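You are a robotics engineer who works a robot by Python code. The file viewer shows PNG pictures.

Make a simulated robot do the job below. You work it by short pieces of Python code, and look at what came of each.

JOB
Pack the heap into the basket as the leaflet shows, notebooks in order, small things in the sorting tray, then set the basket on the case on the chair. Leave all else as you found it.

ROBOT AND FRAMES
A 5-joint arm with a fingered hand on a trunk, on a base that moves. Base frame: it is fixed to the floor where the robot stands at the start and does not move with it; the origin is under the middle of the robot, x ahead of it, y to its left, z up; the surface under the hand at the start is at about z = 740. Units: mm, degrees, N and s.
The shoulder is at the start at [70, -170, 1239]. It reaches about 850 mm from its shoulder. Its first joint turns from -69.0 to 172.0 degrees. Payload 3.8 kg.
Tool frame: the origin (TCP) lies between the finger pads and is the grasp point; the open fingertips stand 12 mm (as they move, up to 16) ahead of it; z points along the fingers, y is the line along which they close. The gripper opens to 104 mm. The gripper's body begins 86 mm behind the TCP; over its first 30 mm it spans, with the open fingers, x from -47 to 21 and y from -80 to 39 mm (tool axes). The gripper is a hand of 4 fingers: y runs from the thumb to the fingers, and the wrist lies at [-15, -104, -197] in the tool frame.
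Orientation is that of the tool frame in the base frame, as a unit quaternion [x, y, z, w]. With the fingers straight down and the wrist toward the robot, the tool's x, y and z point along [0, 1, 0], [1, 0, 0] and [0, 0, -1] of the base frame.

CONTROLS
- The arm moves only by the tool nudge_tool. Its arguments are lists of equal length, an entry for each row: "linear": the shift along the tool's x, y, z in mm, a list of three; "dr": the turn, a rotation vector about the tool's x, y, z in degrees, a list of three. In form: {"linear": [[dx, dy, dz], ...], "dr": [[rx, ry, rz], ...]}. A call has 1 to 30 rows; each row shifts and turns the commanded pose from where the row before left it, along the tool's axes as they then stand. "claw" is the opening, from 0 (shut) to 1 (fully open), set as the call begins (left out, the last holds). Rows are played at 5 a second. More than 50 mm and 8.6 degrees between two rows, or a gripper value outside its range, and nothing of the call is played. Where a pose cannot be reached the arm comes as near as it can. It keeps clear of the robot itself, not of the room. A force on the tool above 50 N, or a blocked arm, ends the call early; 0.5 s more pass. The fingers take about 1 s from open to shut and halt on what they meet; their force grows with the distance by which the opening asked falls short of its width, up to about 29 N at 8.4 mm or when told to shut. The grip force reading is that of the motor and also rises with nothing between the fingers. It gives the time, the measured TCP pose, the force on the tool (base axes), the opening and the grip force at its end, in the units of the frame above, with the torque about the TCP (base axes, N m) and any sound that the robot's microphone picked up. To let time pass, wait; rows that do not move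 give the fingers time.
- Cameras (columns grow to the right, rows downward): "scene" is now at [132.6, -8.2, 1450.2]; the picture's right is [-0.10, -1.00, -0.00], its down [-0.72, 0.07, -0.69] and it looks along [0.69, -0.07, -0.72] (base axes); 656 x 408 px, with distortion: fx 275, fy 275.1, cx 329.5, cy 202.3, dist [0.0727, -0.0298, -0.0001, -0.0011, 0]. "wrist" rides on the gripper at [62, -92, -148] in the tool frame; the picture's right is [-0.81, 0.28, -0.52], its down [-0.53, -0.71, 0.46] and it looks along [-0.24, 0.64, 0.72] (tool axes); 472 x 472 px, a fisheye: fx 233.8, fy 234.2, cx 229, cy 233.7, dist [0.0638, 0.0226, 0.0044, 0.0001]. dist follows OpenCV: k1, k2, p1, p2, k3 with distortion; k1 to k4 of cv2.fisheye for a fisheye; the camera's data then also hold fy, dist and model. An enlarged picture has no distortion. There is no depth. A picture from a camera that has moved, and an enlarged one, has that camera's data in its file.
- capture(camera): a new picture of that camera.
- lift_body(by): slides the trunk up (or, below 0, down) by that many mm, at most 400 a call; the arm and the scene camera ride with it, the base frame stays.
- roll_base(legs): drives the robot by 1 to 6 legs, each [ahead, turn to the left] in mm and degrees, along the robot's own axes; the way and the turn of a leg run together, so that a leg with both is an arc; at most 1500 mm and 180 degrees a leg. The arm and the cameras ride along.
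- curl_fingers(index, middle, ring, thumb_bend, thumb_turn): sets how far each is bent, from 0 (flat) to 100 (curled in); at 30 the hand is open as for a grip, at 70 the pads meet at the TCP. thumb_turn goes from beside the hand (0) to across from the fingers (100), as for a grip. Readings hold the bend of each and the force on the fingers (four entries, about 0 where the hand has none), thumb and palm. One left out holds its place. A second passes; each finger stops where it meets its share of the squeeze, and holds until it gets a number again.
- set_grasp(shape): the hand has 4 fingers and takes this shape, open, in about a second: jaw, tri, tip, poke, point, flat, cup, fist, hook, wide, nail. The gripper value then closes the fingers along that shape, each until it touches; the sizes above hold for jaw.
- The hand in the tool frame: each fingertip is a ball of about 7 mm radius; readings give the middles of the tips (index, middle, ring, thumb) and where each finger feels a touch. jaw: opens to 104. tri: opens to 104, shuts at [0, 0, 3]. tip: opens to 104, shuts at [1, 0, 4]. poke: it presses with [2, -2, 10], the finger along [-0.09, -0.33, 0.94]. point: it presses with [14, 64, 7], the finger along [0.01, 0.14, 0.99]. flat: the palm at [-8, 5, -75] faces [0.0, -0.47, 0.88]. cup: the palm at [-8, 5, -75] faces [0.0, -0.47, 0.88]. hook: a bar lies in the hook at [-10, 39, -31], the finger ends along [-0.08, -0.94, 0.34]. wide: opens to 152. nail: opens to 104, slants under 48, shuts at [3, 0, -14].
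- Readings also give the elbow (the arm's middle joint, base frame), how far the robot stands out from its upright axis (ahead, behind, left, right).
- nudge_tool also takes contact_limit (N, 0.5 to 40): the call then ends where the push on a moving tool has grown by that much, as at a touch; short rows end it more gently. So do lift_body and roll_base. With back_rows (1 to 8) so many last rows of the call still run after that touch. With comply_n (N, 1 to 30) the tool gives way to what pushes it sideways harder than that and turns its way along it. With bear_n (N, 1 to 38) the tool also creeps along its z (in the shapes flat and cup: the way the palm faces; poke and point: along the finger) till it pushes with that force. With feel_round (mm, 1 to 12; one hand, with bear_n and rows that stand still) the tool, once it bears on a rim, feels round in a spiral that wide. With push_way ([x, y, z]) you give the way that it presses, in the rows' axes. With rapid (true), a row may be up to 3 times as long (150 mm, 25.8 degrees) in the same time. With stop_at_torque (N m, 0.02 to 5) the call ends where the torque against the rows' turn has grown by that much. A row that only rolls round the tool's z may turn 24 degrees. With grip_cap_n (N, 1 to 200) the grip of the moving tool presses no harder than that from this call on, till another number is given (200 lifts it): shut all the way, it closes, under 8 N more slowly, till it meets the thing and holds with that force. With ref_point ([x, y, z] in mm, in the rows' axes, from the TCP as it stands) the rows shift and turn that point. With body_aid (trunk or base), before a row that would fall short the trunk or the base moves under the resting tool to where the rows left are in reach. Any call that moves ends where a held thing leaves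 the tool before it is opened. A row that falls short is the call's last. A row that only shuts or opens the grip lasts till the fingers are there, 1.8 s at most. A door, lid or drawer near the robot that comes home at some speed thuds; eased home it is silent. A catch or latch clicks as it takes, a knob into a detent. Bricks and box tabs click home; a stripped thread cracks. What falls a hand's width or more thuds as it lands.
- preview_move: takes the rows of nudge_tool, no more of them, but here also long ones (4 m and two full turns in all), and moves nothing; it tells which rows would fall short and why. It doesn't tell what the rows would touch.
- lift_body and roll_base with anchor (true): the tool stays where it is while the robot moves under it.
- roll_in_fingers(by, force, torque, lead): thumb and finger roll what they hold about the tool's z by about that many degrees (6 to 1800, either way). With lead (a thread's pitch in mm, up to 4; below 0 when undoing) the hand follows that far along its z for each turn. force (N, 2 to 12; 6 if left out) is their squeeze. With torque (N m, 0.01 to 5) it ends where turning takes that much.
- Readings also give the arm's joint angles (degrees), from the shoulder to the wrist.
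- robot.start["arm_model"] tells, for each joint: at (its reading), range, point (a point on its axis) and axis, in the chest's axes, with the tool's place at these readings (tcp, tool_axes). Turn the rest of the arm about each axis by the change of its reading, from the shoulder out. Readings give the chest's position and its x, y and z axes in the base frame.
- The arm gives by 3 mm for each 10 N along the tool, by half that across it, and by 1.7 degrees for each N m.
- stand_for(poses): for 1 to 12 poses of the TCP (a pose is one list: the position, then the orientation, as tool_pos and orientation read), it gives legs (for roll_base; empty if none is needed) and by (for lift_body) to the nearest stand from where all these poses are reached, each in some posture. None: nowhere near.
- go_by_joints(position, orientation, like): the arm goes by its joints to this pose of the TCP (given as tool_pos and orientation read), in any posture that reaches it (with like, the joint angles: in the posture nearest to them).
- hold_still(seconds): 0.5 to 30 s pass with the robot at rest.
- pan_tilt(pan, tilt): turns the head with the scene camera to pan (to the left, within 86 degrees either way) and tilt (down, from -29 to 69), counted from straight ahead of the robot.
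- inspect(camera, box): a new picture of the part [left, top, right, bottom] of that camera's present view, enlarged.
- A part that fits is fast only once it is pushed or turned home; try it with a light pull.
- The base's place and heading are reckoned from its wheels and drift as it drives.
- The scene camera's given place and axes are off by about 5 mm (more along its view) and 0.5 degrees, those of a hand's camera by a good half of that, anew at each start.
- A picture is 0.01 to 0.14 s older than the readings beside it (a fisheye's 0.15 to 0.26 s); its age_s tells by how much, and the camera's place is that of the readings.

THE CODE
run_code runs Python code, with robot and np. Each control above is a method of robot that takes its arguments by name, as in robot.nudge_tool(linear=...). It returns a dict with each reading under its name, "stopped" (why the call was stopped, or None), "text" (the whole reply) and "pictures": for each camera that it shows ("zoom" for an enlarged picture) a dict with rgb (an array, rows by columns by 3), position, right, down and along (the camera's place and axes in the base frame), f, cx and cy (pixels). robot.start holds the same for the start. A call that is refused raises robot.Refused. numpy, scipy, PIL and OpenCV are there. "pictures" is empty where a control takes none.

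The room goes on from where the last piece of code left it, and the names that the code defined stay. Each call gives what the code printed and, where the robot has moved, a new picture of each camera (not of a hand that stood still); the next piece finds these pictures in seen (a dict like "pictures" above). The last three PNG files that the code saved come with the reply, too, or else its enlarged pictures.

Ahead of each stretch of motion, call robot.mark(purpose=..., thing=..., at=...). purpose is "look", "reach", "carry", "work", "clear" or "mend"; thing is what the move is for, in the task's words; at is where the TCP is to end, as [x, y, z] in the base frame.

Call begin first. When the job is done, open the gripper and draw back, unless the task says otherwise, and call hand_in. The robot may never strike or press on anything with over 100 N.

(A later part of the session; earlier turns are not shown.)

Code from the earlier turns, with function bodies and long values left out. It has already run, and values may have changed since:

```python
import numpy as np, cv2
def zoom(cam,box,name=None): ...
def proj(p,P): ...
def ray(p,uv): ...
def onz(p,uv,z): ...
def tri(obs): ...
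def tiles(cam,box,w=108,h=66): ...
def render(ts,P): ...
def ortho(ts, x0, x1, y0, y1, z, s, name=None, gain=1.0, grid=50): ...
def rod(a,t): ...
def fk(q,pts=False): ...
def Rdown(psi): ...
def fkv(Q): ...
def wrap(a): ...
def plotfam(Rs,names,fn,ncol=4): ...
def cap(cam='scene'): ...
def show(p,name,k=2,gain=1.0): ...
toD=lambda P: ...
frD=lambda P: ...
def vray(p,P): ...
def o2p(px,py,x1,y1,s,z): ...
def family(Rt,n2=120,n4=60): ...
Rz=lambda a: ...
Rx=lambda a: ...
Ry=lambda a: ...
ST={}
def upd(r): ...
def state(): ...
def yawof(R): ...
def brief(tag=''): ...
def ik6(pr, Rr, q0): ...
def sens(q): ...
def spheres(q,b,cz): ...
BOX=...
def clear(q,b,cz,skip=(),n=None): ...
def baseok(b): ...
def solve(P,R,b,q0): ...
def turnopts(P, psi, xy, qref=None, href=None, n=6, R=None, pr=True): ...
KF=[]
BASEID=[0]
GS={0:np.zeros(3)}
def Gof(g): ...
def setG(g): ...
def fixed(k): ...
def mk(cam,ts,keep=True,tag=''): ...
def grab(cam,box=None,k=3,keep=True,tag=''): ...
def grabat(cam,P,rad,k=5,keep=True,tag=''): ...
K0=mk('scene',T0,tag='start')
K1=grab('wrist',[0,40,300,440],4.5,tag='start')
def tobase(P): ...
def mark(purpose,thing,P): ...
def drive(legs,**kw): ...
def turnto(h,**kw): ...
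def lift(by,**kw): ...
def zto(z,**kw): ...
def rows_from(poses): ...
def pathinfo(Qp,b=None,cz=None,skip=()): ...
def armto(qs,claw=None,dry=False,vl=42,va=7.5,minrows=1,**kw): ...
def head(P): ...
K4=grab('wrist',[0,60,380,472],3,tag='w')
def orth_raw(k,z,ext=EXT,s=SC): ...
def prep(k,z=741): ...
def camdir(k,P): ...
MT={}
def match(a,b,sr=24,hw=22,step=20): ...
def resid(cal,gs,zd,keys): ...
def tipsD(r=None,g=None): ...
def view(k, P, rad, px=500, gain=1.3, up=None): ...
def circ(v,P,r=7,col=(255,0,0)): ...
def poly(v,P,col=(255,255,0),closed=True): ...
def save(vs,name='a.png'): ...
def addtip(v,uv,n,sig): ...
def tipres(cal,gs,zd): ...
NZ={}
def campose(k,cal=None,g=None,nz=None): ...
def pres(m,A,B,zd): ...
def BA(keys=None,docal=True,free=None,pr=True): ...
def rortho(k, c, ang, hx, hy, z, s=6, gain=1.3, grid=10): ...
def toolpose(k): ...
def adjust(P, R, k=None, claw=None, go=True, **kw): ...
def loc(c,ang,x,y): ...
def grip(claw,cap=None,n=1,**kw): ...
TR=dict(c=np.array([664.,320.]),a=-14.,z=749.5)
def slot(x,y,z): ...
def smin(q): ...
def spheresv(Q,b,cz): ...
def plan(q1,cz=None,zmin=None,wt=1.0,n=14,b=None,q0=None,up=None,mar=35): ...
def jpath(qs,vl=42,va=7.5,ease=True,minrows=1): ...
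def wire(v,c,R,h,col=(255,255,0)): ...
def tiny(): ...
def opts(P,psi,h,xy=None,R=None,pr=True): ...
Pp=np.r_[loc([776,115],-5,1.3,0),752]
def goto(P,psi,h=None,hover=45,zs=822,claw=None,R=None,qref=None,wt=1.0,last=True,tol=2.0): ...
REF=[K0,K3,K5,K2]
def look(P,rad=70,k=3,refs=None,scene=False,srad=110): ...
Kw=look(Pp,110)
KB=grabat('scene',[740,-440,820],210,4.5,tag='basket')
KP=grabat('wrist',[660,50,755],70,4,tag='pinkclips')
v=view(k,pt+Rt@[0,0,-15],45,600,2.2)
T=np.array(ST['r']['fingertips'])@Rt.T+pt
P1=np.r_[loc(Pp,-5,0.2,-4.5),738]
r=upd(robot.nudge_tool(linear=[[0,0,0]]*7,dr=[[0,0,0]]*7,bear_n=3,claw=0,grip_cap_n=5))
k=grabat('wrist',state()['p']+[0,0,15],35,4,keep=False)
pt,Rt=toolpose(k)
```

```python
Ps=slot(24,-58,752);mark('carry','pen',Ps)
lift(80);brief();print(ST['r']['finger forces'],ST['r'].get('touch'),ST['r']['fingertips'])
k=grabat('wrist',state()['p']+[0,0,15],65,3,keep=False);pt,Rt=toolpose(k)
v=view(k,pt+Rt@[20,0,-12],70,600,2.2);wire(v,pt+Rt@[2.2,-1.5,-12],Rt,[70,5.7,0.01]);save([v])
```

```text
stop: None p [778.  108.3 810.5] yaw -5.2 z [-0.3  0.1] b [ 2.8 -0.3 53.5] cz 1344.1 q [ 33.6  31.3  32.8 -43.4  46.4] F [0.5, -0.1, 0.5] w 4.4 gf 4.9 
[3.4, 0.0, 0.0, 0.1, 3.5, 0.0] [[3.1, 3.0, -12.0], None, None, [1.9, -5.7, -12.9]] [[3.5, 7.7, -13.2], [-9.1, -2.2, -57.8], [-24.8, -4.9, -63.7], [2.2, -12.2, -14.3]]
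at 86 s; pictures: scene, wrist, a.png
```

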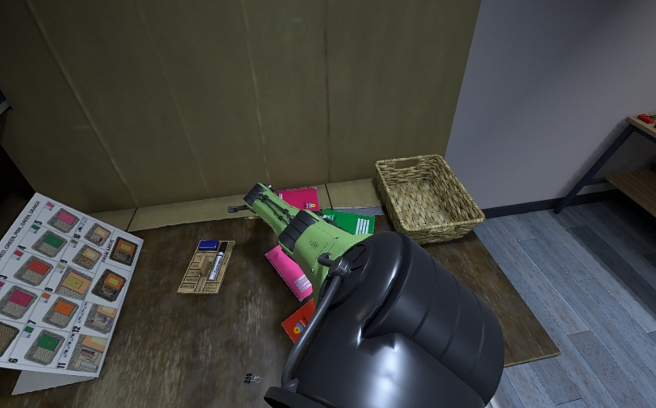

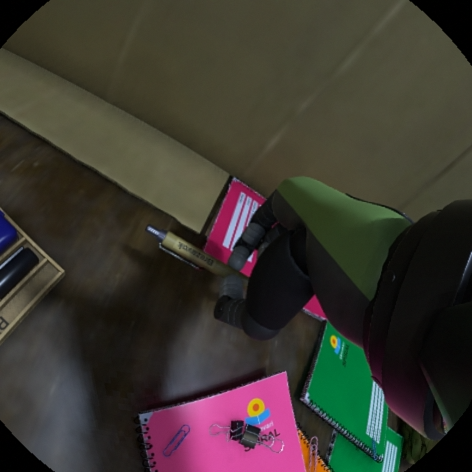

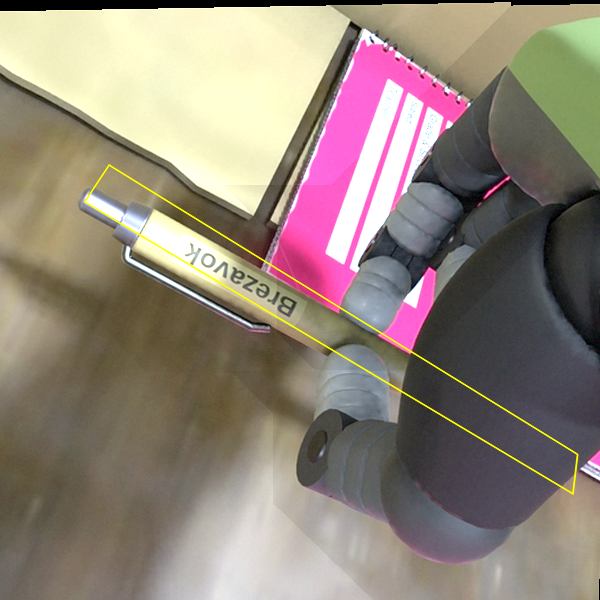

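```python
HELD=[[0,0,-12,15],[70,0,-12,8],[-65,0,-12,8]]
goto(Ps,73,64,hover=30,zs=810)
Kw,Ks=look(state()['p']-[0,0,15],90,scene=True)
pt,Rt=toolpose(Kw)
save([rortho(k,pt,76,25,85,pt[2]+12,4,1.4) for k in (Kw,Ks)],'a.png')
save([rortho(k,TR['c'],TR['a'],110,75,749.5,3,1.3) for k in (Kw,Ks)],'b.png')
```

```text
rows 15 z 812..1047 tilt max 21 clear (75, 'desk', 11)
goto stop: None p [672.8 258.7 782.3] yaw 73.2 z [ 0.  -0.1] b [ 1.6 -1.5 63.9] cz 1079.3 q [-50.1 121.1  81.8  14.7 113.8] F [-0.4, 0.3, -0.4] w 4.3 gf 5.7 
look [(57, 46), (249, 188), (9, 7), (79, 53), (9, 0), (34, 0), (46, 33), (139, 86)] G [1.59, 0.06, -0.65] tool [673.  258.1 782.2] 73.0
at 94 s; pictures: scene, wrist, a.png, b.png
```

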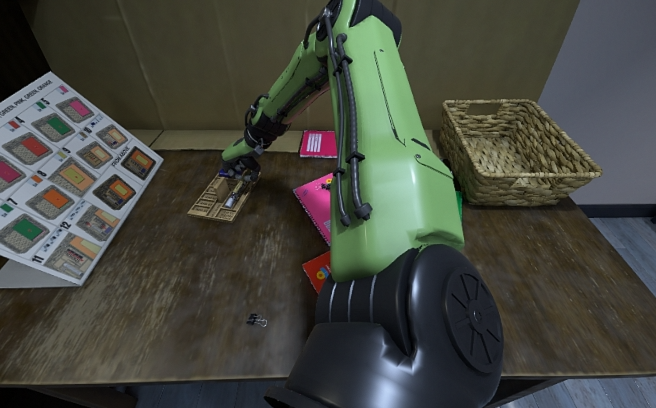

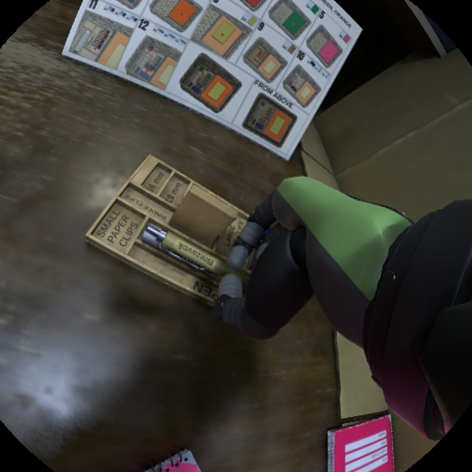

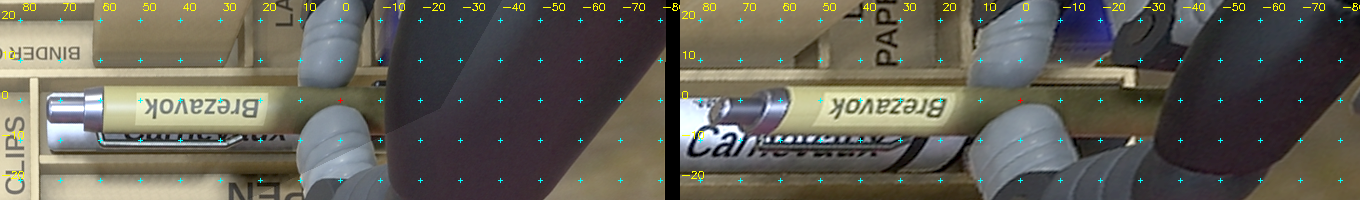

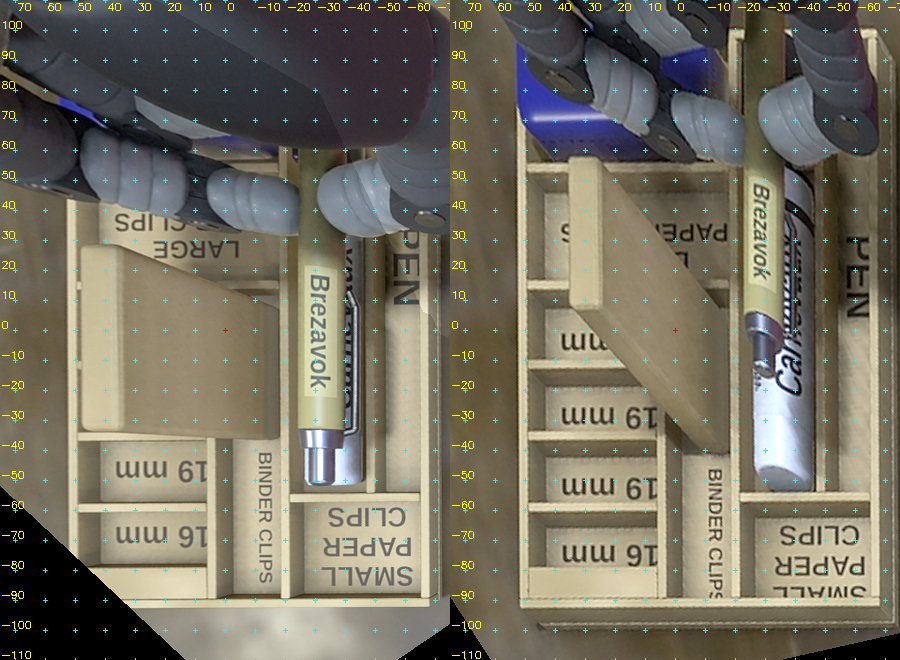

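```python
Ps=slot(25.3,-54.5,748);mark('carry','pen',Ps)
adjust(Ps,Rdown(73.1),Kw)
zto(745,contact_limit=2.5);brief();print(ST['r']['finger forces'],ST['r'].get('touch'))
k=grabat('wrist',Ps,65,3,keep=False);pt,Rt=toolpose(k)
save([rortho(k,slot(21.5,-58,0),76,25,85,pt[2]+12,4,1.4),rortho(k,slot(21.5,-58,0),76,25,85,749.5,4,1.4)])
```

```text
adjust [  2.4   2.9 -34.3] rot [ 0.1 -0.1  0.1] dq [ 0.2  0.4 -0.6  0.7  0.4] dz 5.1 e 0.00
rows 2 z 783..788 tilt max 0 clear (46, 'desk', 12)
 stop: the force on the tool changed by as much as was asked; the commanded pose is now the measured one p [675.8 261.2 750.4] yaw 73.0 z [-0.   0.3] b [ 1.9 -0.7 63.7] cz 1042.2 q [-49.5 121.2  81.5  15.2 114. ] F [0.0, -0.1, 0.1] w 5.0 gf 5.1 
[5.4, 0.1, 0.0, 0.0, 4.8, 0.0] [[2.5, 3.9, -11.5], None, None, [3.5, -5.8, -13.3]]
at 98 s; pictures: scene, wrist, a.png
```

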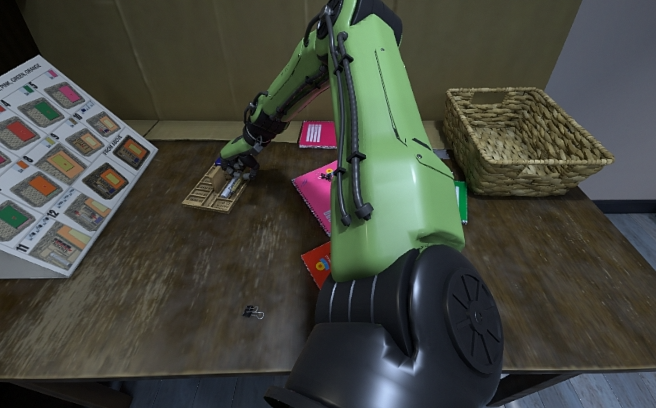

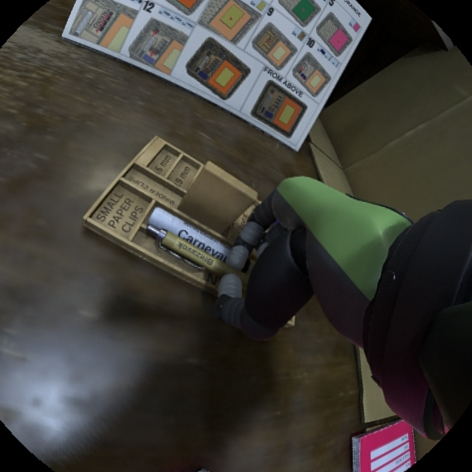

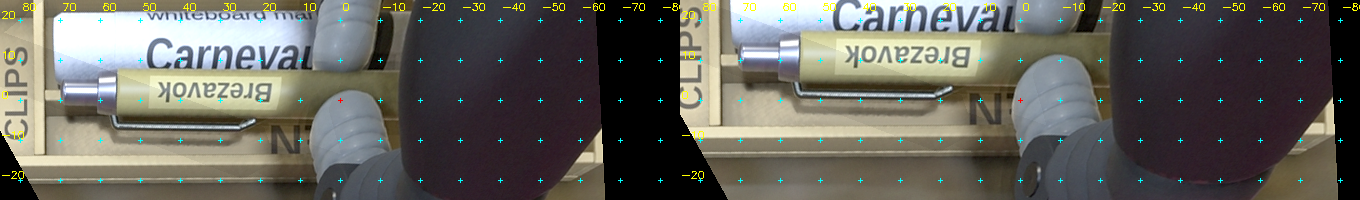

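```python
grip(0.15,n=3);brief()
mark('clear','pen',slot(25,-54,820))
lift(75)
Kw=look(slot(0,-20,750),100)
save([rortho(Kw,TR['c'],TR['a'],110,75,749.5,3.5,1.3)],'a.png')
# binder clips on the pink and green notebooks
save([view(KP,[676,45,765],45,600,1.2),view(K0,[676,45,765],45,600,1.2),view(K1,[676,45,765],45,600,1.2)],'b.png')
```

```text
stop: None p [675.3 261.2 750.8] yaw 73.0 z [-0.   0.3] b [ 1.6 -0.9 63.7] cz 1042.2 q [-49.5 121.2  81.5  15.2 114. ] F [-0.7, -0.3, 1.9] w 15.0 gf 0.0 
look [(134, 100), (53, 40), (19, 2), (108, 84)] G [-2.12, 1.04, -0.71] tool [672.9 259.9 825.6] 73.0
at 101 s; pictures: scene, wrist, a.png, b.png
```

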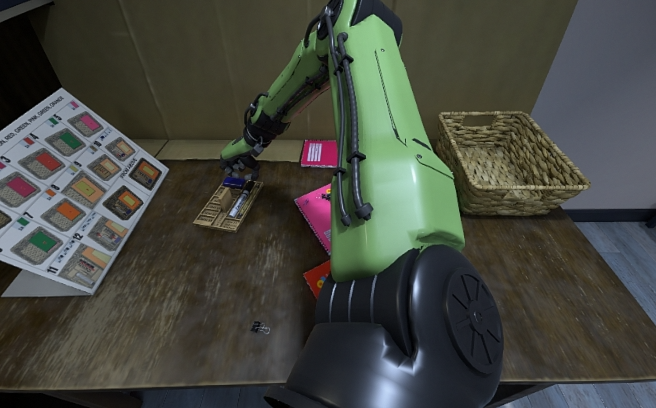

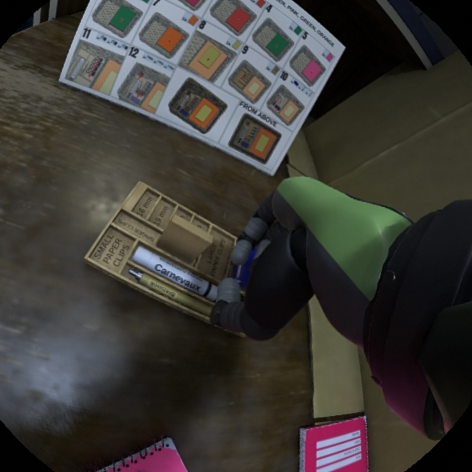

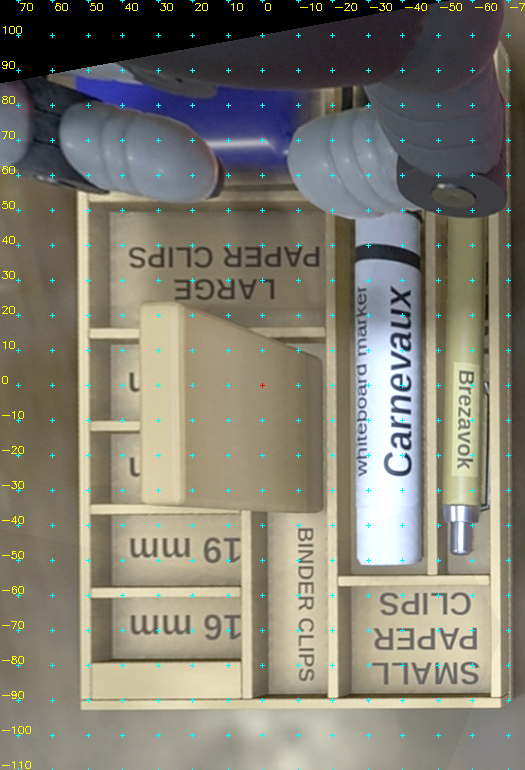

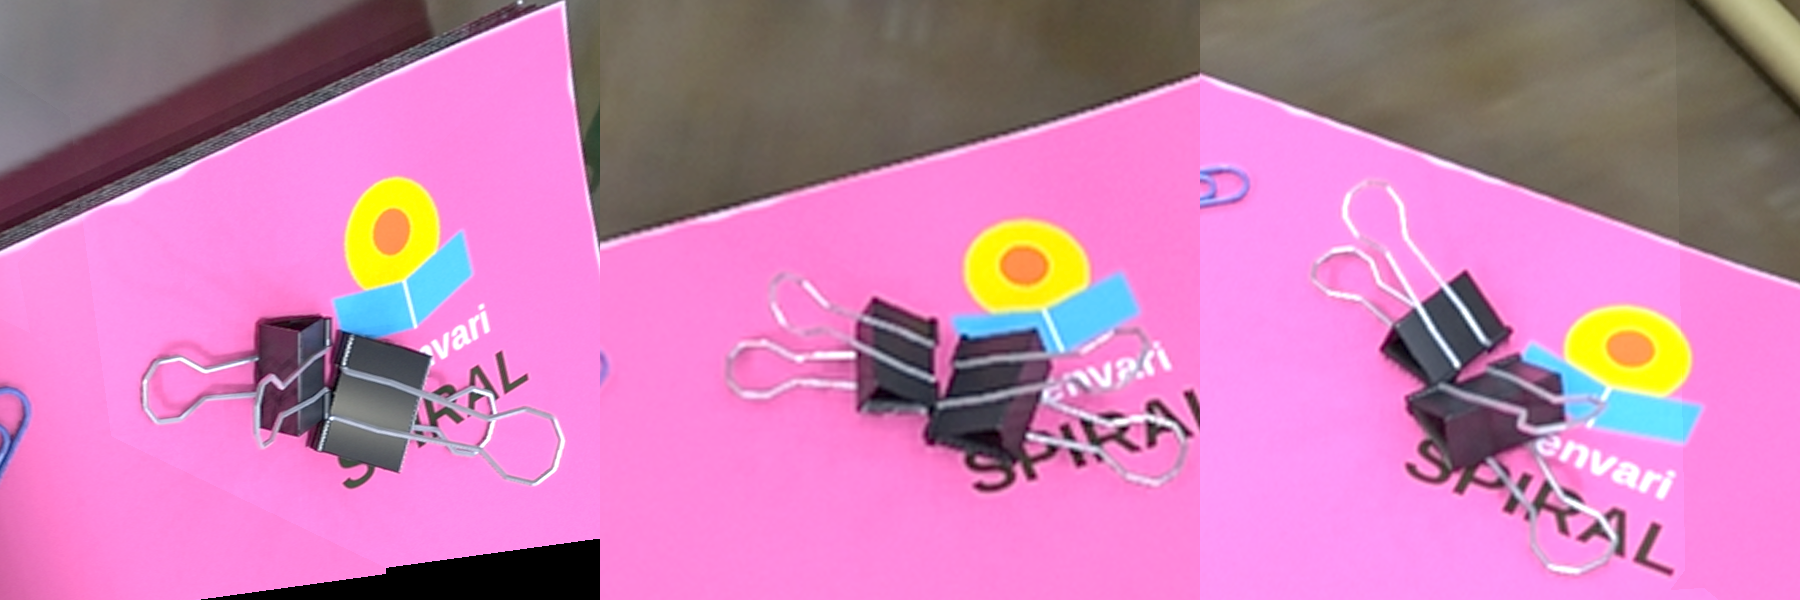

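```python
def look(P,rad=70,k=3,refs=None,scene=False,srad=110):
    Kw=grabat('wrist',P,rad,k,tag='w');new=[Kw]
    if scene: new.append(grabat('scene',P,srad,5.5,tag='s'))
    n=[match(a,b) for a in (refs or REF) for b in new]
    keys=[k_ for k_ in MT if KF[k_[1]]['bid']==BASEID[0]]
    free=sorted({k_[1] for k_ in keys})
    if keys: BA(keys=keys,docal=False,free=free,pr=False)
    for x in new:
        for a in('o','val','obj'): 
            if x['cam']=='wrist': x.pop(a,None)
    print('look',[a[1] if a else 0 for a in n],'G',np.round(GS[BASEID[0]],2).tolist(),'nz',NZ.get(Kw['i'],np.zeros(3))[:3],'tool',toolpose(Kw)[0],'%.1f'%yawof(toolpose(Kw)[1]))
    return new if scene else Kw
keys=[k_ for k_ in MT if KF[k_[1]]['bid']==BASEID[0]];BA(keys=keys,docal=False,free=sorted({k_[1] for k_ in keys}))
for h in (72,77,82,87):
    opts(slot(-47,38,742),166,h);opts(slot(-47,20,742),-14,h)
Pc=np.r_[loc([314,182],167,-2,-2.3),733]
opts(Pc,162.5,63.7);tiny()
```

```text
{3: array([ 0.44,  0.2 , -0.65])} med {(0, 18): (57, 0.32), (0, 19): (120, 0.21), (4, 18): (9, 0.18), (4, 19): (79, 0.22), (6, 18): (9, 0.34), (6, 19): (34, 0.19), (2, 18): (46, 0.23), (2, 19): (120, 0.15), (0, 20): (120, 0.28), (4, 20): (53, 0.28), (6, 20): (19, 0.31), (2, 20): (108, 0.25)}
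{18: array([ 0.87,  0.08, -0.38, -0.06,  0.04, -0.03]), 19: array([ 0.92, -0.1 , -0.2 , -0.02,  0.02,  0.01]), 20: array([-1.79,  0.02,  0.05,  0.01, -0.07,  0.07])}
  h72 
  h72 
  h77 
  h77 [  21   39   83 -100   78] cz1122 mg15 s9/52 cl79
  h82 
  h82 [ 13  38  68 -82  87] cz1236 mg33 s7/30 cl142
  h87 
  h87 [ 12  38  53 -69  92] cz1304 mg46 s8/22 cl142
  h64 [-52 134 129  16  48] cz1062 mg13 s3/16 cl133
at 101 s; pictures: a.png
```

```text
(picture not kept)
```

```python
HELD=[[0,0,-10,20]]
mark('reach','binder clip',Pc)
goto(Pc,162.5,None,hover=22,zs=815,claw=0.29)
Kw,Ks=look(Pc+[0,0,10],55,4,scene=True,srad=70)
pt,Rt=toolpose(Kw);print(ST['r']['fingertips'])
save([rortho(k,Pc,162.5,25,35,740.5,7,1.6,5) for k in (Kw,Ks,K4)],'a.png')
```

```text
rows 14 z 814..854 tilt max 1 clear (77, 'desk', 12)
goto stop: None p [315.7 183.5 754.5] yaw 162.3 z [ 0.2 -0.2] b [ 1.3  0.9 63.7] cz 1085.3 q [-51.8 133.7 129.5  15.5  48.5] F [-0.4, -0.1, 0.4] w 30.0 gf 0.1 
look [12, 33, 0, 0, 0, 0, 0, 0] G [0.41, 0.63, -0.67] nz [-0.1  0.8  0.7] tool [315.5 183.6 755.3] 162.2
[[2.0, 23.1, -13.8], [-8.7, -4.3, -46.9], [-24.9, -7.5, -55.6], [1.8, -23.1, -15.4]]
at 107 s; pictures: scene, wrist, a.png
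```

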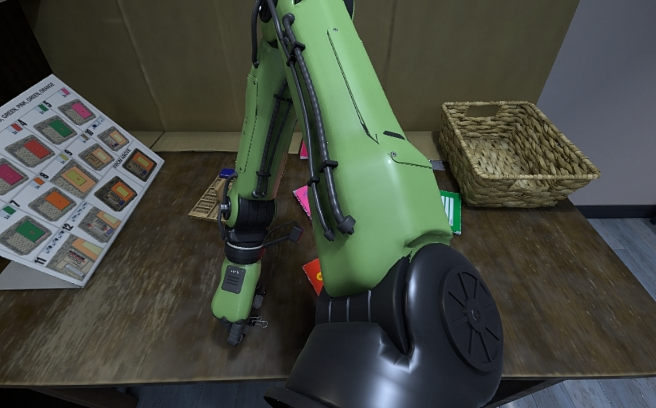

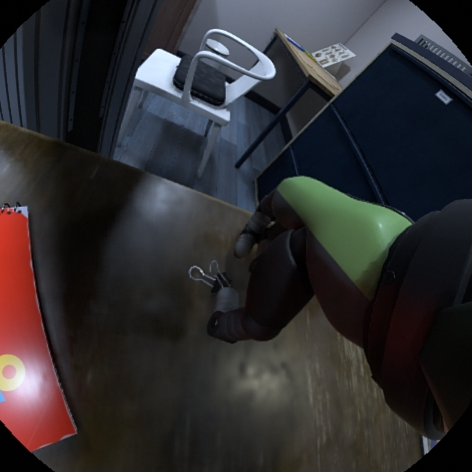

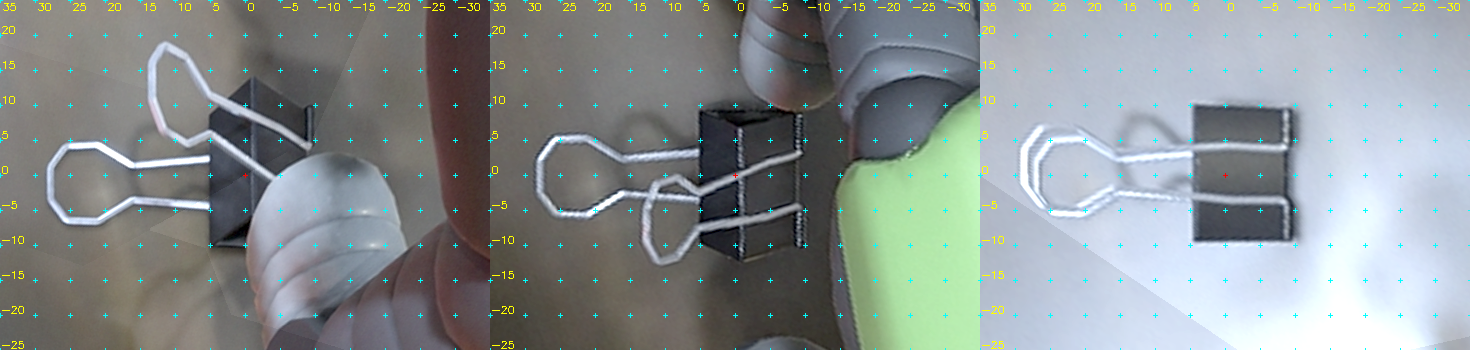

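```python
def fing():
    r=ST['r'];print('  ff',r['finger forces'],'touch',r.get('touch'),'tips',r['fingertips'][0],r['fingertips'][3])
P1=np.r_[loc(Pc,162.5,0,-2.7),733];mark('reach','binder clip',P1)
adjust(P1,Rdown(163.3),Kw)
zto(731,contact_limit=2.5);brief();fing()
r=upd(robot.nudge_tool(linear=[[0,0,0]]*6,dr=[[0,0,0]]*6,claw=0,grip_cap_n=5));brief();fing()
k=grabat('wrist',state()['p']+[0,0,12],25,5,keep=False);pt,Rt=toolpose(k);v0=view(k,pt+Rt@[8,0,-12],35,500,2.2)
Ps=slot(-47,16,742);mark('carry','binder clip',Ps)
o=opts(Ps,-14,84)[0]
lift(o['cz']+80-state()['cz']);brief();fing()
k=grabat('wrist',state()['p']+[0,0,12],25,5,keep=False);pt,Rt=toolpose(k);v1=view(k,pt+Rt@[8,0,-12],35,500,2.2)
save([v0,v1])
```

```text
adjust [  1.8   2.8 -21.9] rot [0.2 0.1 1.1] dq [ 0.6  0.6 -0.5  1.4 -0.3] dz 3.7 e 0.00
rows 2 z 756..759 tilt max 0 clear (19, 'desk', 12)
 stop: the force on the tool changed by as much as was asked; the commanded pose is now the measured one p [318.1 188.  733.5] yaw 163.5 z [-0.   0.3] b [ 0.6 -0.3 63.7] cz 1060.1 q [-51.2 134.1 128.8  17.   47.8] F [0.4, 1.0, 0.8] w 30.4 gf 0.1 
  ff [1.5, 0.1, 0.0, 0.0, 0.1, 0.1] touch [[6.4, 19.0, -6.5], None, None, None] tips [1.9, 22.6, -14.3] [1.8, -23.1, -15.4]
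 stop: None p [318.3 188.  733.6] yaw 163.5 z [-0.   0.3] b [ 0.8 -0.4 63.7] cz 1060.0 q [-51.2 134.2 128.8  17.1  47.8] F [1.3, -0.4, 1.1] w 14.1 gf 4.7 
  ff [7.2, 0.0, 0.0, 0.0, 6.3, 0.0] touch [[2.8, 9.0, -11.4], None, None, [0.6, -9.8, -11.7]] tips [2.4, 14.6, -13.1] [2.9, -15.8, -15.3]
  h84 [ 12  38  62 -76  89] cz1271 mg39 s7/26 cl142
 stop: None p [ 316.8  186.7 1024.2] yaw 163.5 z [-0.   0.3] b [ 1.   1.4 63.7] cz 1351.1 q [-51.3 134.1 128.8  17.   47.7] F [-0.6, -0.4, 0.3] w 14.5 gf 4.9 
  ff [5.7, 0.0, 0.0, 0.1, 5.6, 0.0] touch [[3.0, 7.7, -11.6], None, None, [1.9, -11.2, -14.4]] tips [3.2, 12.7, -13.9] [2.9, -15.8, -15.3]
at 116 s; pictures: scene, wrist, a.png
```

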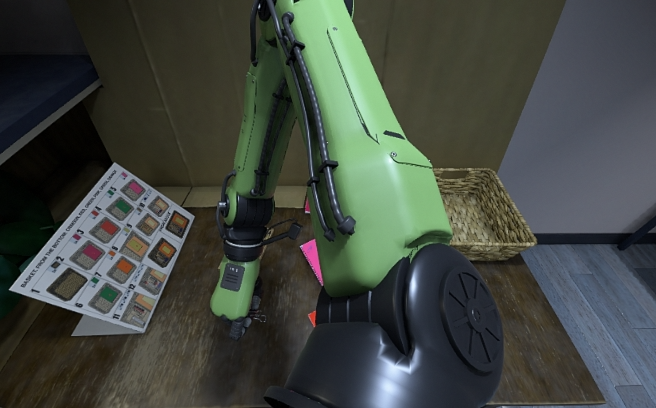

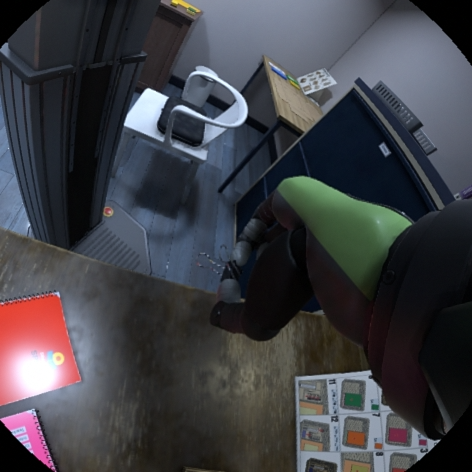

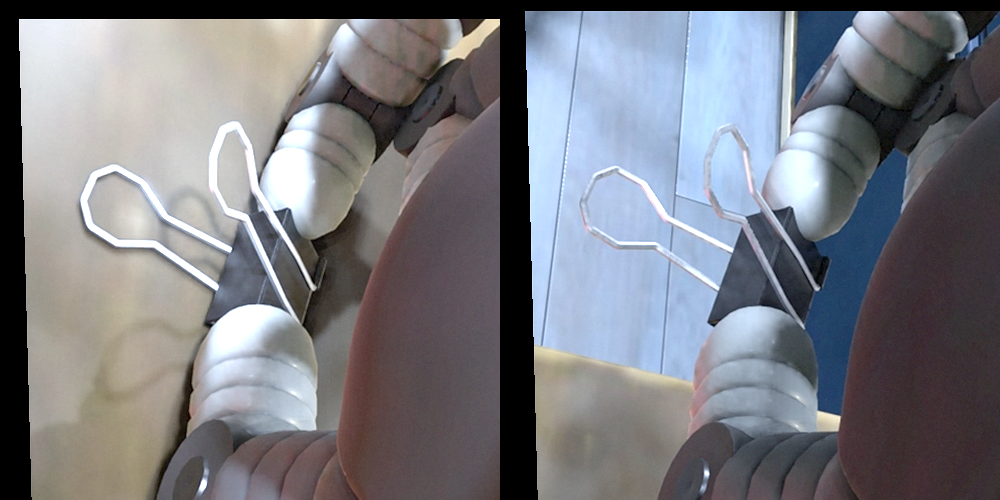

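```python
HELD=[[8,0,-12,22]]
goto(Ps,-14,84,hover=20,zs=815)
def trayview(Kw,c=(-47,27),hx=35,hy=40,dz=7,s=7):
    pt,Rt=toolpose(Kw);C=slot(c[0],c[1],0)
    return [rortho(Kw,C,TR['a'],hx,hy,749.5,s,1.5,5),rortho(Kw,C,TR['a'],hx,hy,pt[2]+dz,s,1.5,5)]
Kw=look(state()['p']-[0,0,5],65,4)
save(trayview(Kw));fing()
```

```text
rows 28 z 817..1024 tilt max 9 clear (79, 'desk', 11)
goto stop: None p [622.3 347.8 770.9] yaw -13.7 z [ 0.5 -0.1] b [-1.6 -0.1 84.2] cz 1296.1 q [ 11.5  38.3  62.2 -76.2  89.1] F [0.5, -0.5, 14.1] w 13.6 gf 5.2 
look [3, 1, 0, 2] G [7.51, -6.82, -0.4] nz [-0.  0. -1.] tool [626.9 343.7 770.5] -13.5
  ff [5.5, 1.0, 13.5, 0.1, 5.5, 0.0] touch [[2.2, 9.6, -13.0], [-18.6, 26.2, -29.1], [-29.4, 17.3, -29.2], [1.9, -10.6, -15.7]] tips [3.2, 12.7, -13.9] [2.8, -15.9, -14.3]
at 125 s; pictures: scene, wrist, a.png
```

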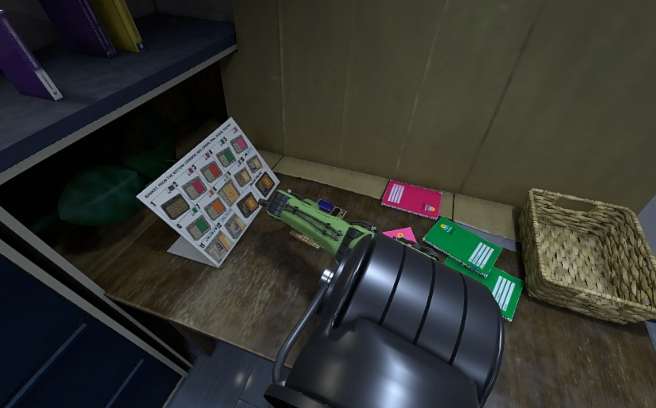

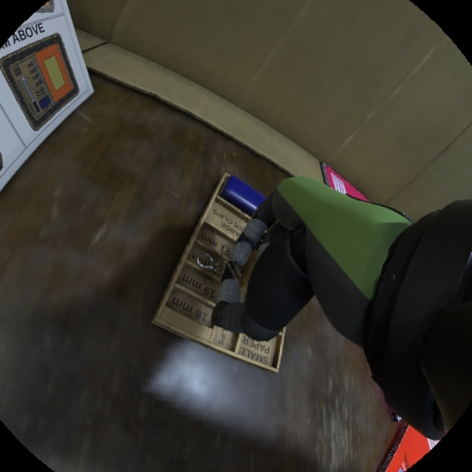

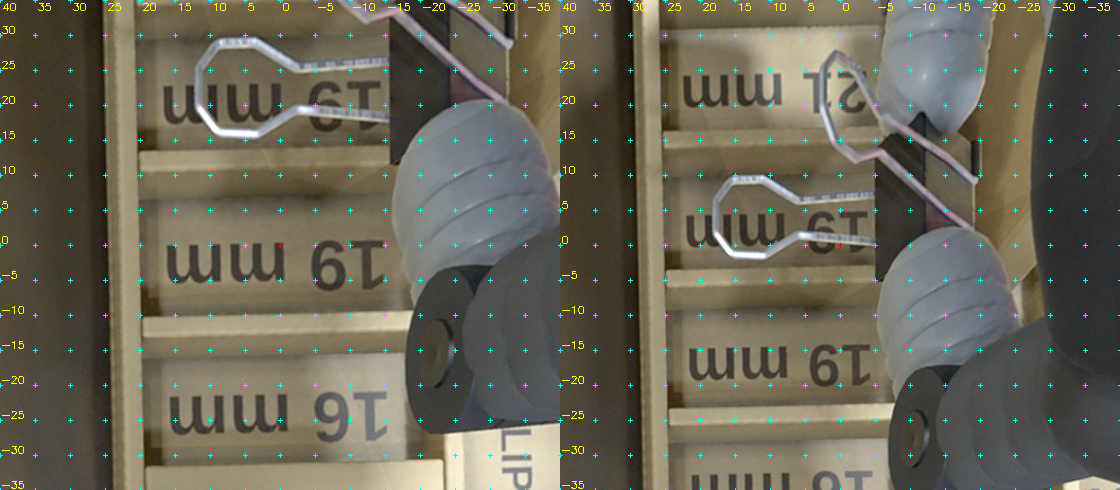

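```python
mark('mend','binder clip',slot(-47,16,830))
lift(60);brief();fing()
for k_ in [k_ for k_ in MT if k_[1]==Kw['i']]: del MT[k_]
setG(GS[BASEID[0]-1])
head(slot(0,-60,750))
Kw,Ks=look(slot(-10,20,750),130,3,scene=True,srad=300)
save([rortho(Kw,TR['c'],TR['a'],110,75,749.5,3.5,1.3)],'a.png')
for xy in ([15,150],[40,150],[20,200],[40,220]):
    print(xy)
    for P in (slot(-47,38,745),slot(-69,38,745)):
        turnopts(P,166,np.array(xy,float),n=1)
    turnopts(slot(2,35,745),-14,np.array(xy,float),n=1)
    turnopts([678,57,755],10,np.array(xy,float),n=1);turnopts([680,32,755],-13,np.array(xy,float),n=1);turnopts([582,-206,745],-10,np.array(xy,float),n=1)
```

```text
stop: None p [627.3 340.7 821.4] yaw -13.5 z [-0.   0.2] b [ 7.5 -6.9 84.5] cz 1356.1 q [ 11.2  37.8  61.3 -74.9  89.6] F [0.0, -0.2, -0.6] w 13.9 gf 5.0 
  ff [5.8, 0.0, 0.0, 0.0, 5.7, 0.1] touch [[3.3, 8.9, -14.0], None, None, [3.1, -10.6, -14.6]] tips [4.2, 13.4, -13.8] [2.2, -15.3, -15.1]
look [215, 378, 164, 303, 54, 266, 115, 302] G [0.51, 0.98, -1.03] nz [ 0.5  0.2 -0.2] tool [624.1 344.  823.3] -14.1
[15, 150]
  c1.5 h63 [-54. 135.  55.  90.  44.] cz928 mg12 [ 7. 54.] (114, 'desk', 0)
  c1.0 h62 [-54. 135.  63.  83.  44.] cz951 mg12 [ 5. 41.] (137, 'desk', 0)
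  c0.5 h65 [ 10.  36.  82. -84.  75.] cz1212 mg31 [ 7. 35.] (141, 'desk', 3)
  c1.1 h68 [-50.  62.  73. -18. 109.] cz1311 mg16 [ 9. 23.] (155, 'desk', 7)
  c2.5 h32 [ 11.  26.  61. -46.  46.] cz1343 mg49 [15. 51.] (155, 'desk', 7)
  c0.6 h42 [-49.  63.  73. -15. 105.] cz1297 mg17 [ 7. 19.] (80, 'basket', 7)
[40, 150]
  c1.2 h61 [-53. 136.  65.  82.  44.] cz952 mg11 [ 5. 41.] (137, 'desk', 0)
  c1.1 h62 [-53. 136.  71.  75.  44.] cz977 mg11 [ 4. 32.] (145, 'desk', 7)
  c0.3 h67 [  5.  36.  85. -84.  80.] cz1231 mg31 [ 6. 33.] (145, 'desk', 7)
  c1.2 h64 [-50.  64.  82. -24. 107.] cz1303 mg16 [10. 26.] (155, 'desk', 7)
  c1.9 h31 [  6.  26.  74. -54.  47.] cz1317 mg49 [13. 51.] (155, 'desk', 7)
  c0.6 h37 [-50.  65.  81. -20. 103.] cz1288 mg16 [ 7. 19.] (80, 'basket', 7)
[20, 200]
  c1.8 h57 [-57. 136.  62.  84.  39.] cz966 mg9 [ 5. 36.] (145, 'desk', 7)
  c1.7 h57 [-55. 138.  69.  79.  40.] cz975 mg9 [ 5. 33.] (145, 'desk', 7)
  c0.5 h61 [  6.  36.  85. -81.  74.] cz1229 mg34 [ 7. 34.] (145, 'desk', 7)
  c0.6 h62 [-50.  64.  73. -15. 106.] cz1303 mg16 [ 7. 17.] (155, 'desk', 7)
  c4.3 h17 [ 19.  18.  70. -57.  29.] cz1274 mg41 [ 22. 101.] (155, 'desk', 7)
  c0.2 h41 [-49.  63.  65.  -6. 103.] cz1294 mg17 [ 6. 14.] (80, 'basket', 7)
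[40, 220]
  c2.0 h55 [-58. 138.  69.  77.  37.] cz998 mg8 [ 5. 27.] (145, 'desk', 7)
  c2.0 h55 [-58. 137.  75.  71.  37.] cz1020 mg8 [ 4. 23.] (145, 'desk', 7)
  c0.3 h62 [ -1.  36.  85. -76.  79.] cz1263 mg39 [ 6. 31.] (145, 'desk', 7)
  c0.4 h58 [-49.  64.  77. -16. 102.] cz1302 mg17 [ 7. 18.] (155, 'desk', 7)
  c5.5 h15 [ 17.  17.  65. -49.  28.] cz1316 mg40 [ 27. 102.] (155, 'desk', 7)
  c0.1 h38 [-48.  62.  65.  -5. 100.] cz1296 mg18 [ 5. 13.] (80, 'basket', 7)
at 127 s; pictures: scene, wrist, a.png
```

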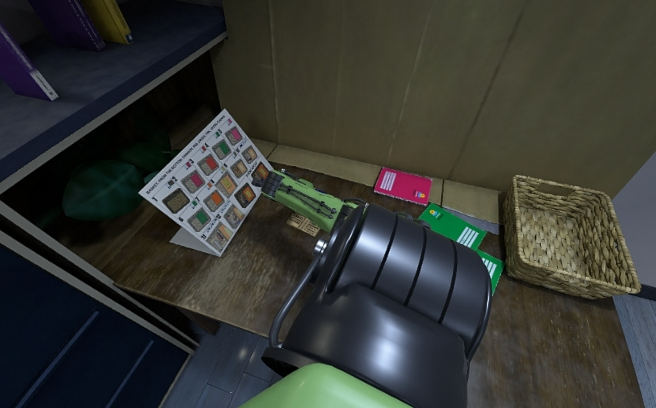

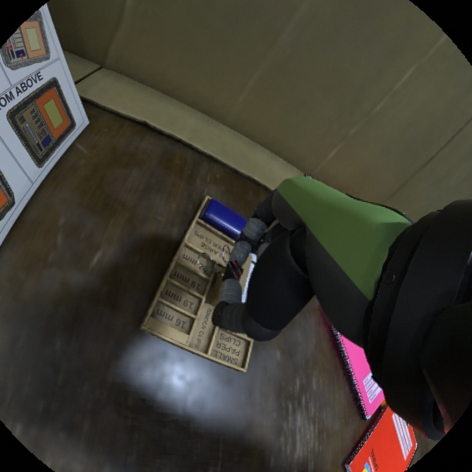

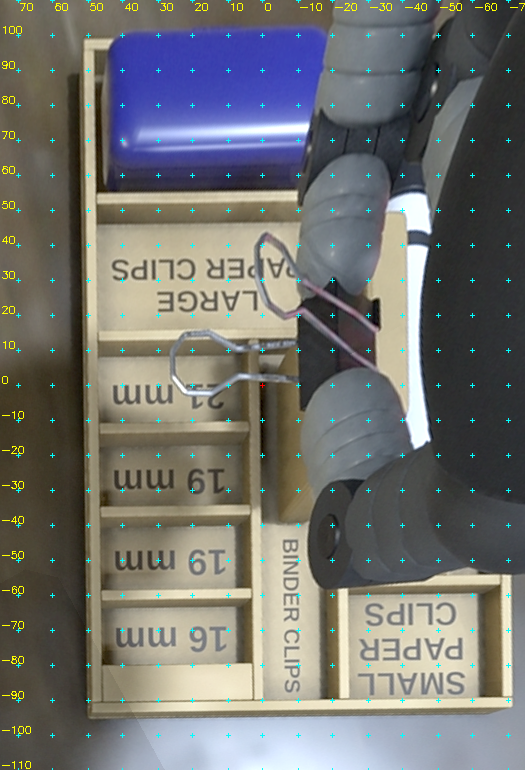

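```python
TR['c']=loc(TR['c'],TR['a'],-0.6,-1.9);TR['a']-=0.8
BOX['fin']=([615,300,740],[680,335,800])
Ps=slot(-47,38.5,742);mark('carry','binder clip',Ps)
drive([[150,-22]]);brief()
o=opts(Ps,165,state()['b'][2])
W=plan(o[0]['q'],zmin=821);Qp=jpath(np.vstack([state()['q'],W]));pathinfo(Qp)
p,R,_=fkv(Qp);s=state();print(np.c_[(p@Rz(s['b'][2]).T)+[s['b'][0],s['b'][1],s['cz']],np.degrees(np.arccos(-R[:,2,2]))][::4]);armto(W,dry=True);tiny()
```

```text
stop: None p [752.5 223.1 821.4] yaw -37.0 z [-0.3  0.1] b [ 46.7 146.8  61.3] cz 1356.3 q [ 11.6  37.8  61.  -75.3  89.6] F [-0.6, 0.3, -0.3] w 13.3 gf 5.1 
  h61 [-52 136  67  80  45] cz950 mg11 s5/40 cl98
rows 29 z 823..1148 tilt max 16 clear (64, 'fin', 11)
code50:8: RuntimeWarning: invalid value encountered in arccos
  p,R,_=fkv(Qp);s=state();print(np.c_[(p@Rz(s['b'][2]).T)+[s['b'][0],s['b'][1],s['cz']],np.degrees(np.arccos(-R[:,2,2]))][::4]);armto(W,dry=True);tiny()
[[ 753.5  224.7  822.8    0.1]
 [ 757.8  224.1  834.2    8.5]
 [ 742.8  229.2  867.6   14.8]
 [ 724.1  239.8  909.4   15.4]
 [ 703.   262.8  952.6   11.1]
 [ 679.4  295.4 1003.8    5.9]
 [ 656.7  329.5 1068.1    2.9]
 [ 631.7  362.9 1138.6    0.5]]
rows 29 z 823..1148 tilt max 16 clear (64, 'fin', 11)
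every row is in reach
fingertips at the last pose, as now bent (base frame): [[695.0, 158.0, 1163.0], [715.0, 160.0, 1206.0], [726.0, 173.0, 1214.0], [720.0, 143.0, 1164.0]]
at 129 s; pictures: scene, wrist, a.png
```

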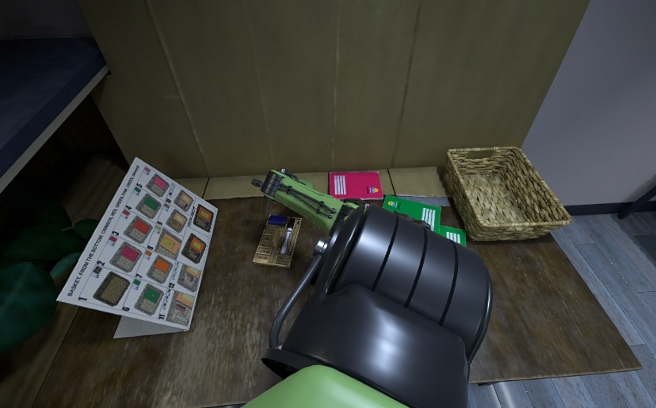

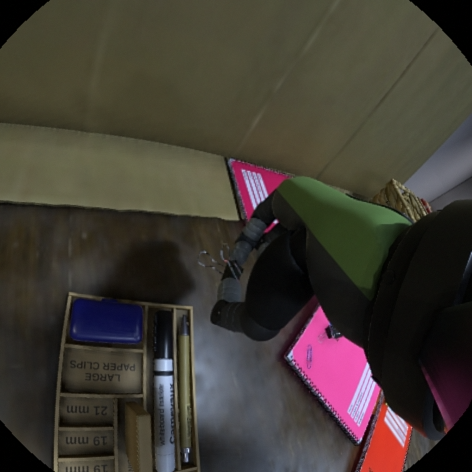

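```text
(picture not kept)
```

```python
Ks=grab('scene',[170,130,656,400],3.5,tag='s');KR=Ks
print([match(a,Ks) for a in REF]);BA(keys=[k_ for k_ in MT if k_[1]==Ks['i']],docal=False,free=[Ks['i']],pr=False);print(GS[BASEID[0]])
ortho(fixed(Ks),150,1000,-750,500,739.5,1.1,'b.png',1.4,grid=100)
o=opts(Ps,165,state()['b'][2]);armto(plan(o[0]['q'],zmin=821));brief()
zto(900);brief()
k=mk('wrist',[cap('wrist')],False);show(k['tiles'][0],'a.png',2,2)
```

```text
[(827, 682), (293, 271), (119, 102), (428, 380)]
[ 0.4 -0.6 -0.6]
  h62 [-53 135  67  80  45] cz955 mg12 s5/38 cl98
rows 29 z 823..1143 tilt max 16 clear (60, 'fin', 11)
 stop: None p [ 625.   367.6 1143.4] yaw 165.1 z [0.2 0. ] b [ 44.1 144.5  61.7] cz 1357.0 q [-52.8 135.5  66.8  79.5  44.8] F [-0.2, 0.2, 0.4] w 12.3 gf 3.2 
 stop: None p [626.1 367.3 900.9] yaw 165.0 z [0.2 0. ] b [ 44.7 144.7  61.7] cz 1114.3 q [-52.8 135.4  66.9  79.4  44.9] F [-1.1, 0.2, 0.1] w 12.3 gf 3.2
at 139 s; pictures: scene, wrist, b.png, a.png
```

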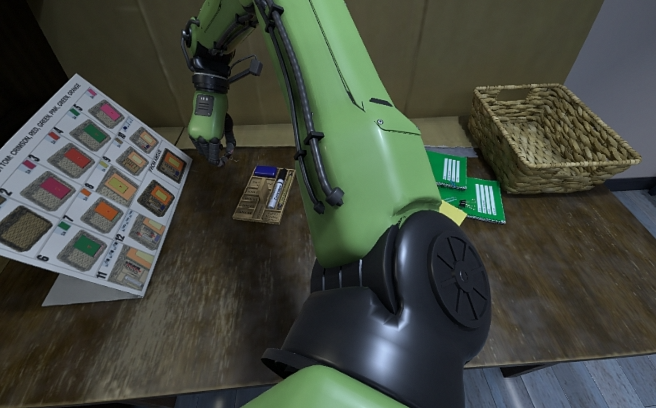

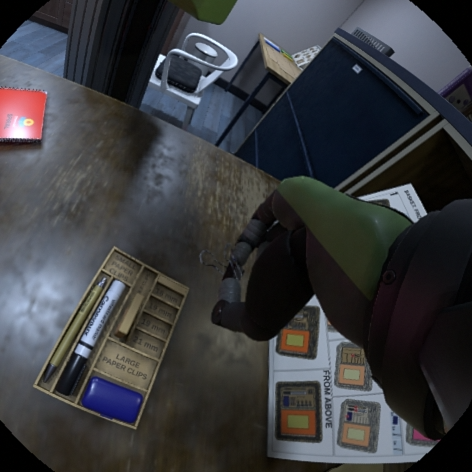

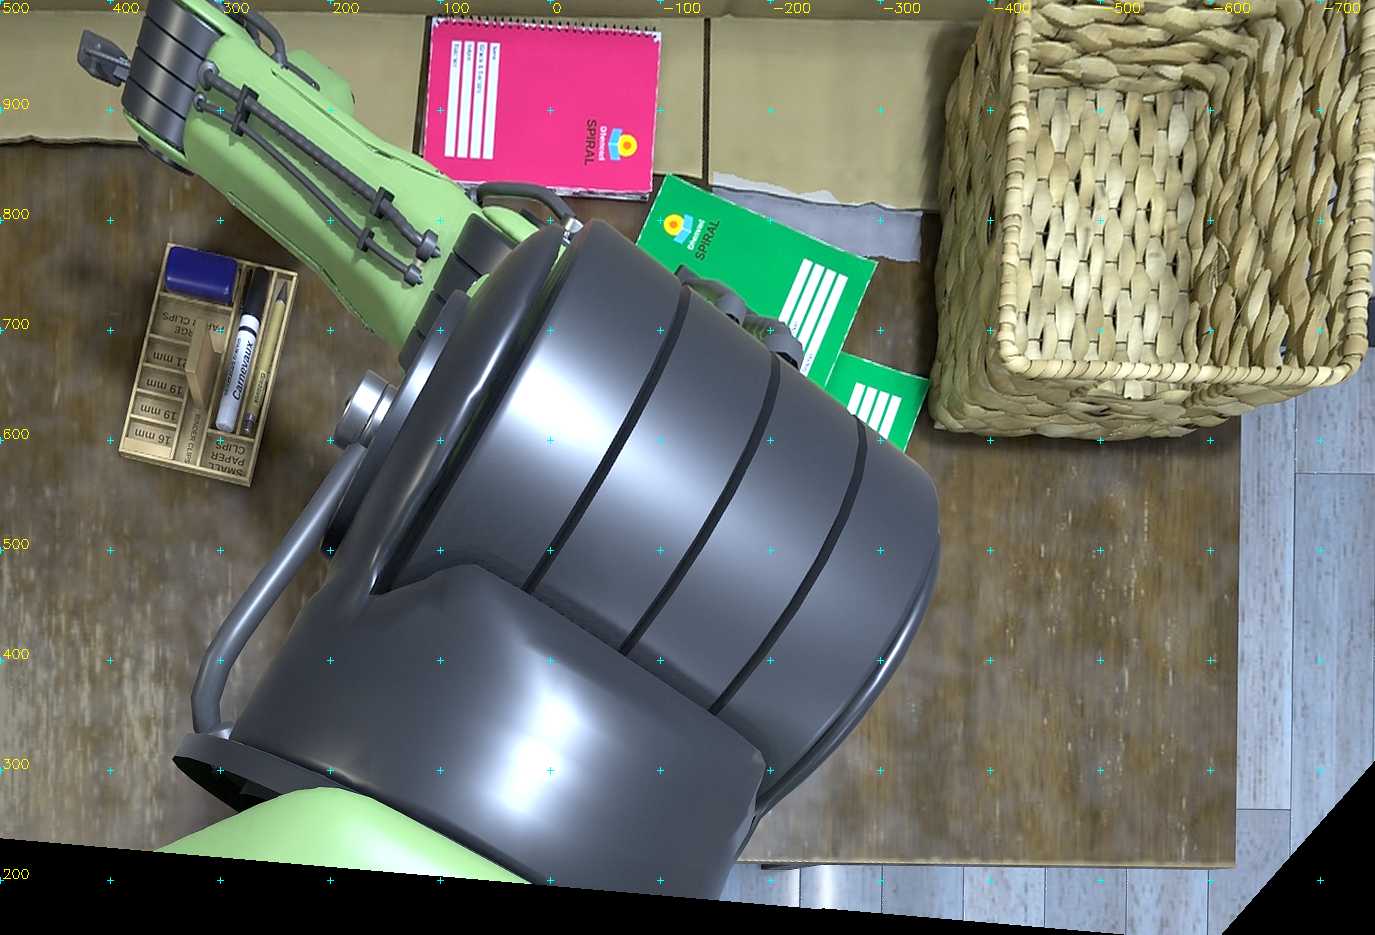

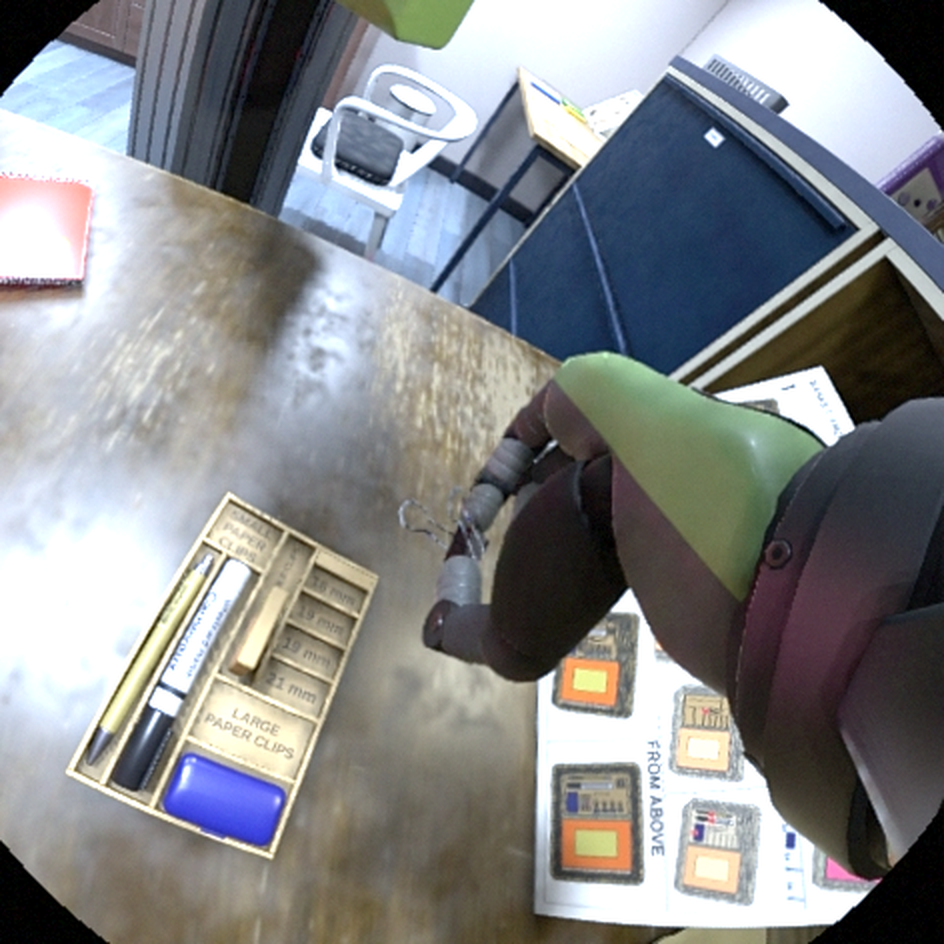

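```python
f=fixed(k)[0]
for uv in [(220,24),(196,20),(170,1)]:
    d=ray(f,uv)[0]
    print([np.round((f['position']+d*(u-f['position'][0])/d[0]-state()['c'])@state()['C']).tolist() for u in (0,80,160)])
fing()
k=grabat('wrist',state()['p']+[0,0,12],25,5,keep=False);pt,Rt=toolpose(k);v2=view(k,pt+Rt@[8,0,-12],35,500,2.2)
save([v1,v2])
```

```text
[[95.0, 102.0, -173.0], [133.0, 31.0, -161.0], [172.0, -39.0, -148.0]]
[[44.0, 74.0, -195.0], [88.0, 7.0, -180.0], [132.0, -60.0, -165.0]]
[[-26.0, 37.0, -183.0], [26.0, -26.0, -169.0], [78.0, -89.0, -155.0]]
  ff [6.6, 0.1, 0.0, 0.1, 4.0, 0.0] touch [[1.6, 8.9, -11.9], None, None, [1.9, -10.7, -15.3]] tips [2.8, 11.0, -14.1] [2.3, -14.9, -14.1]
at 139 s; pictures: a.png
```

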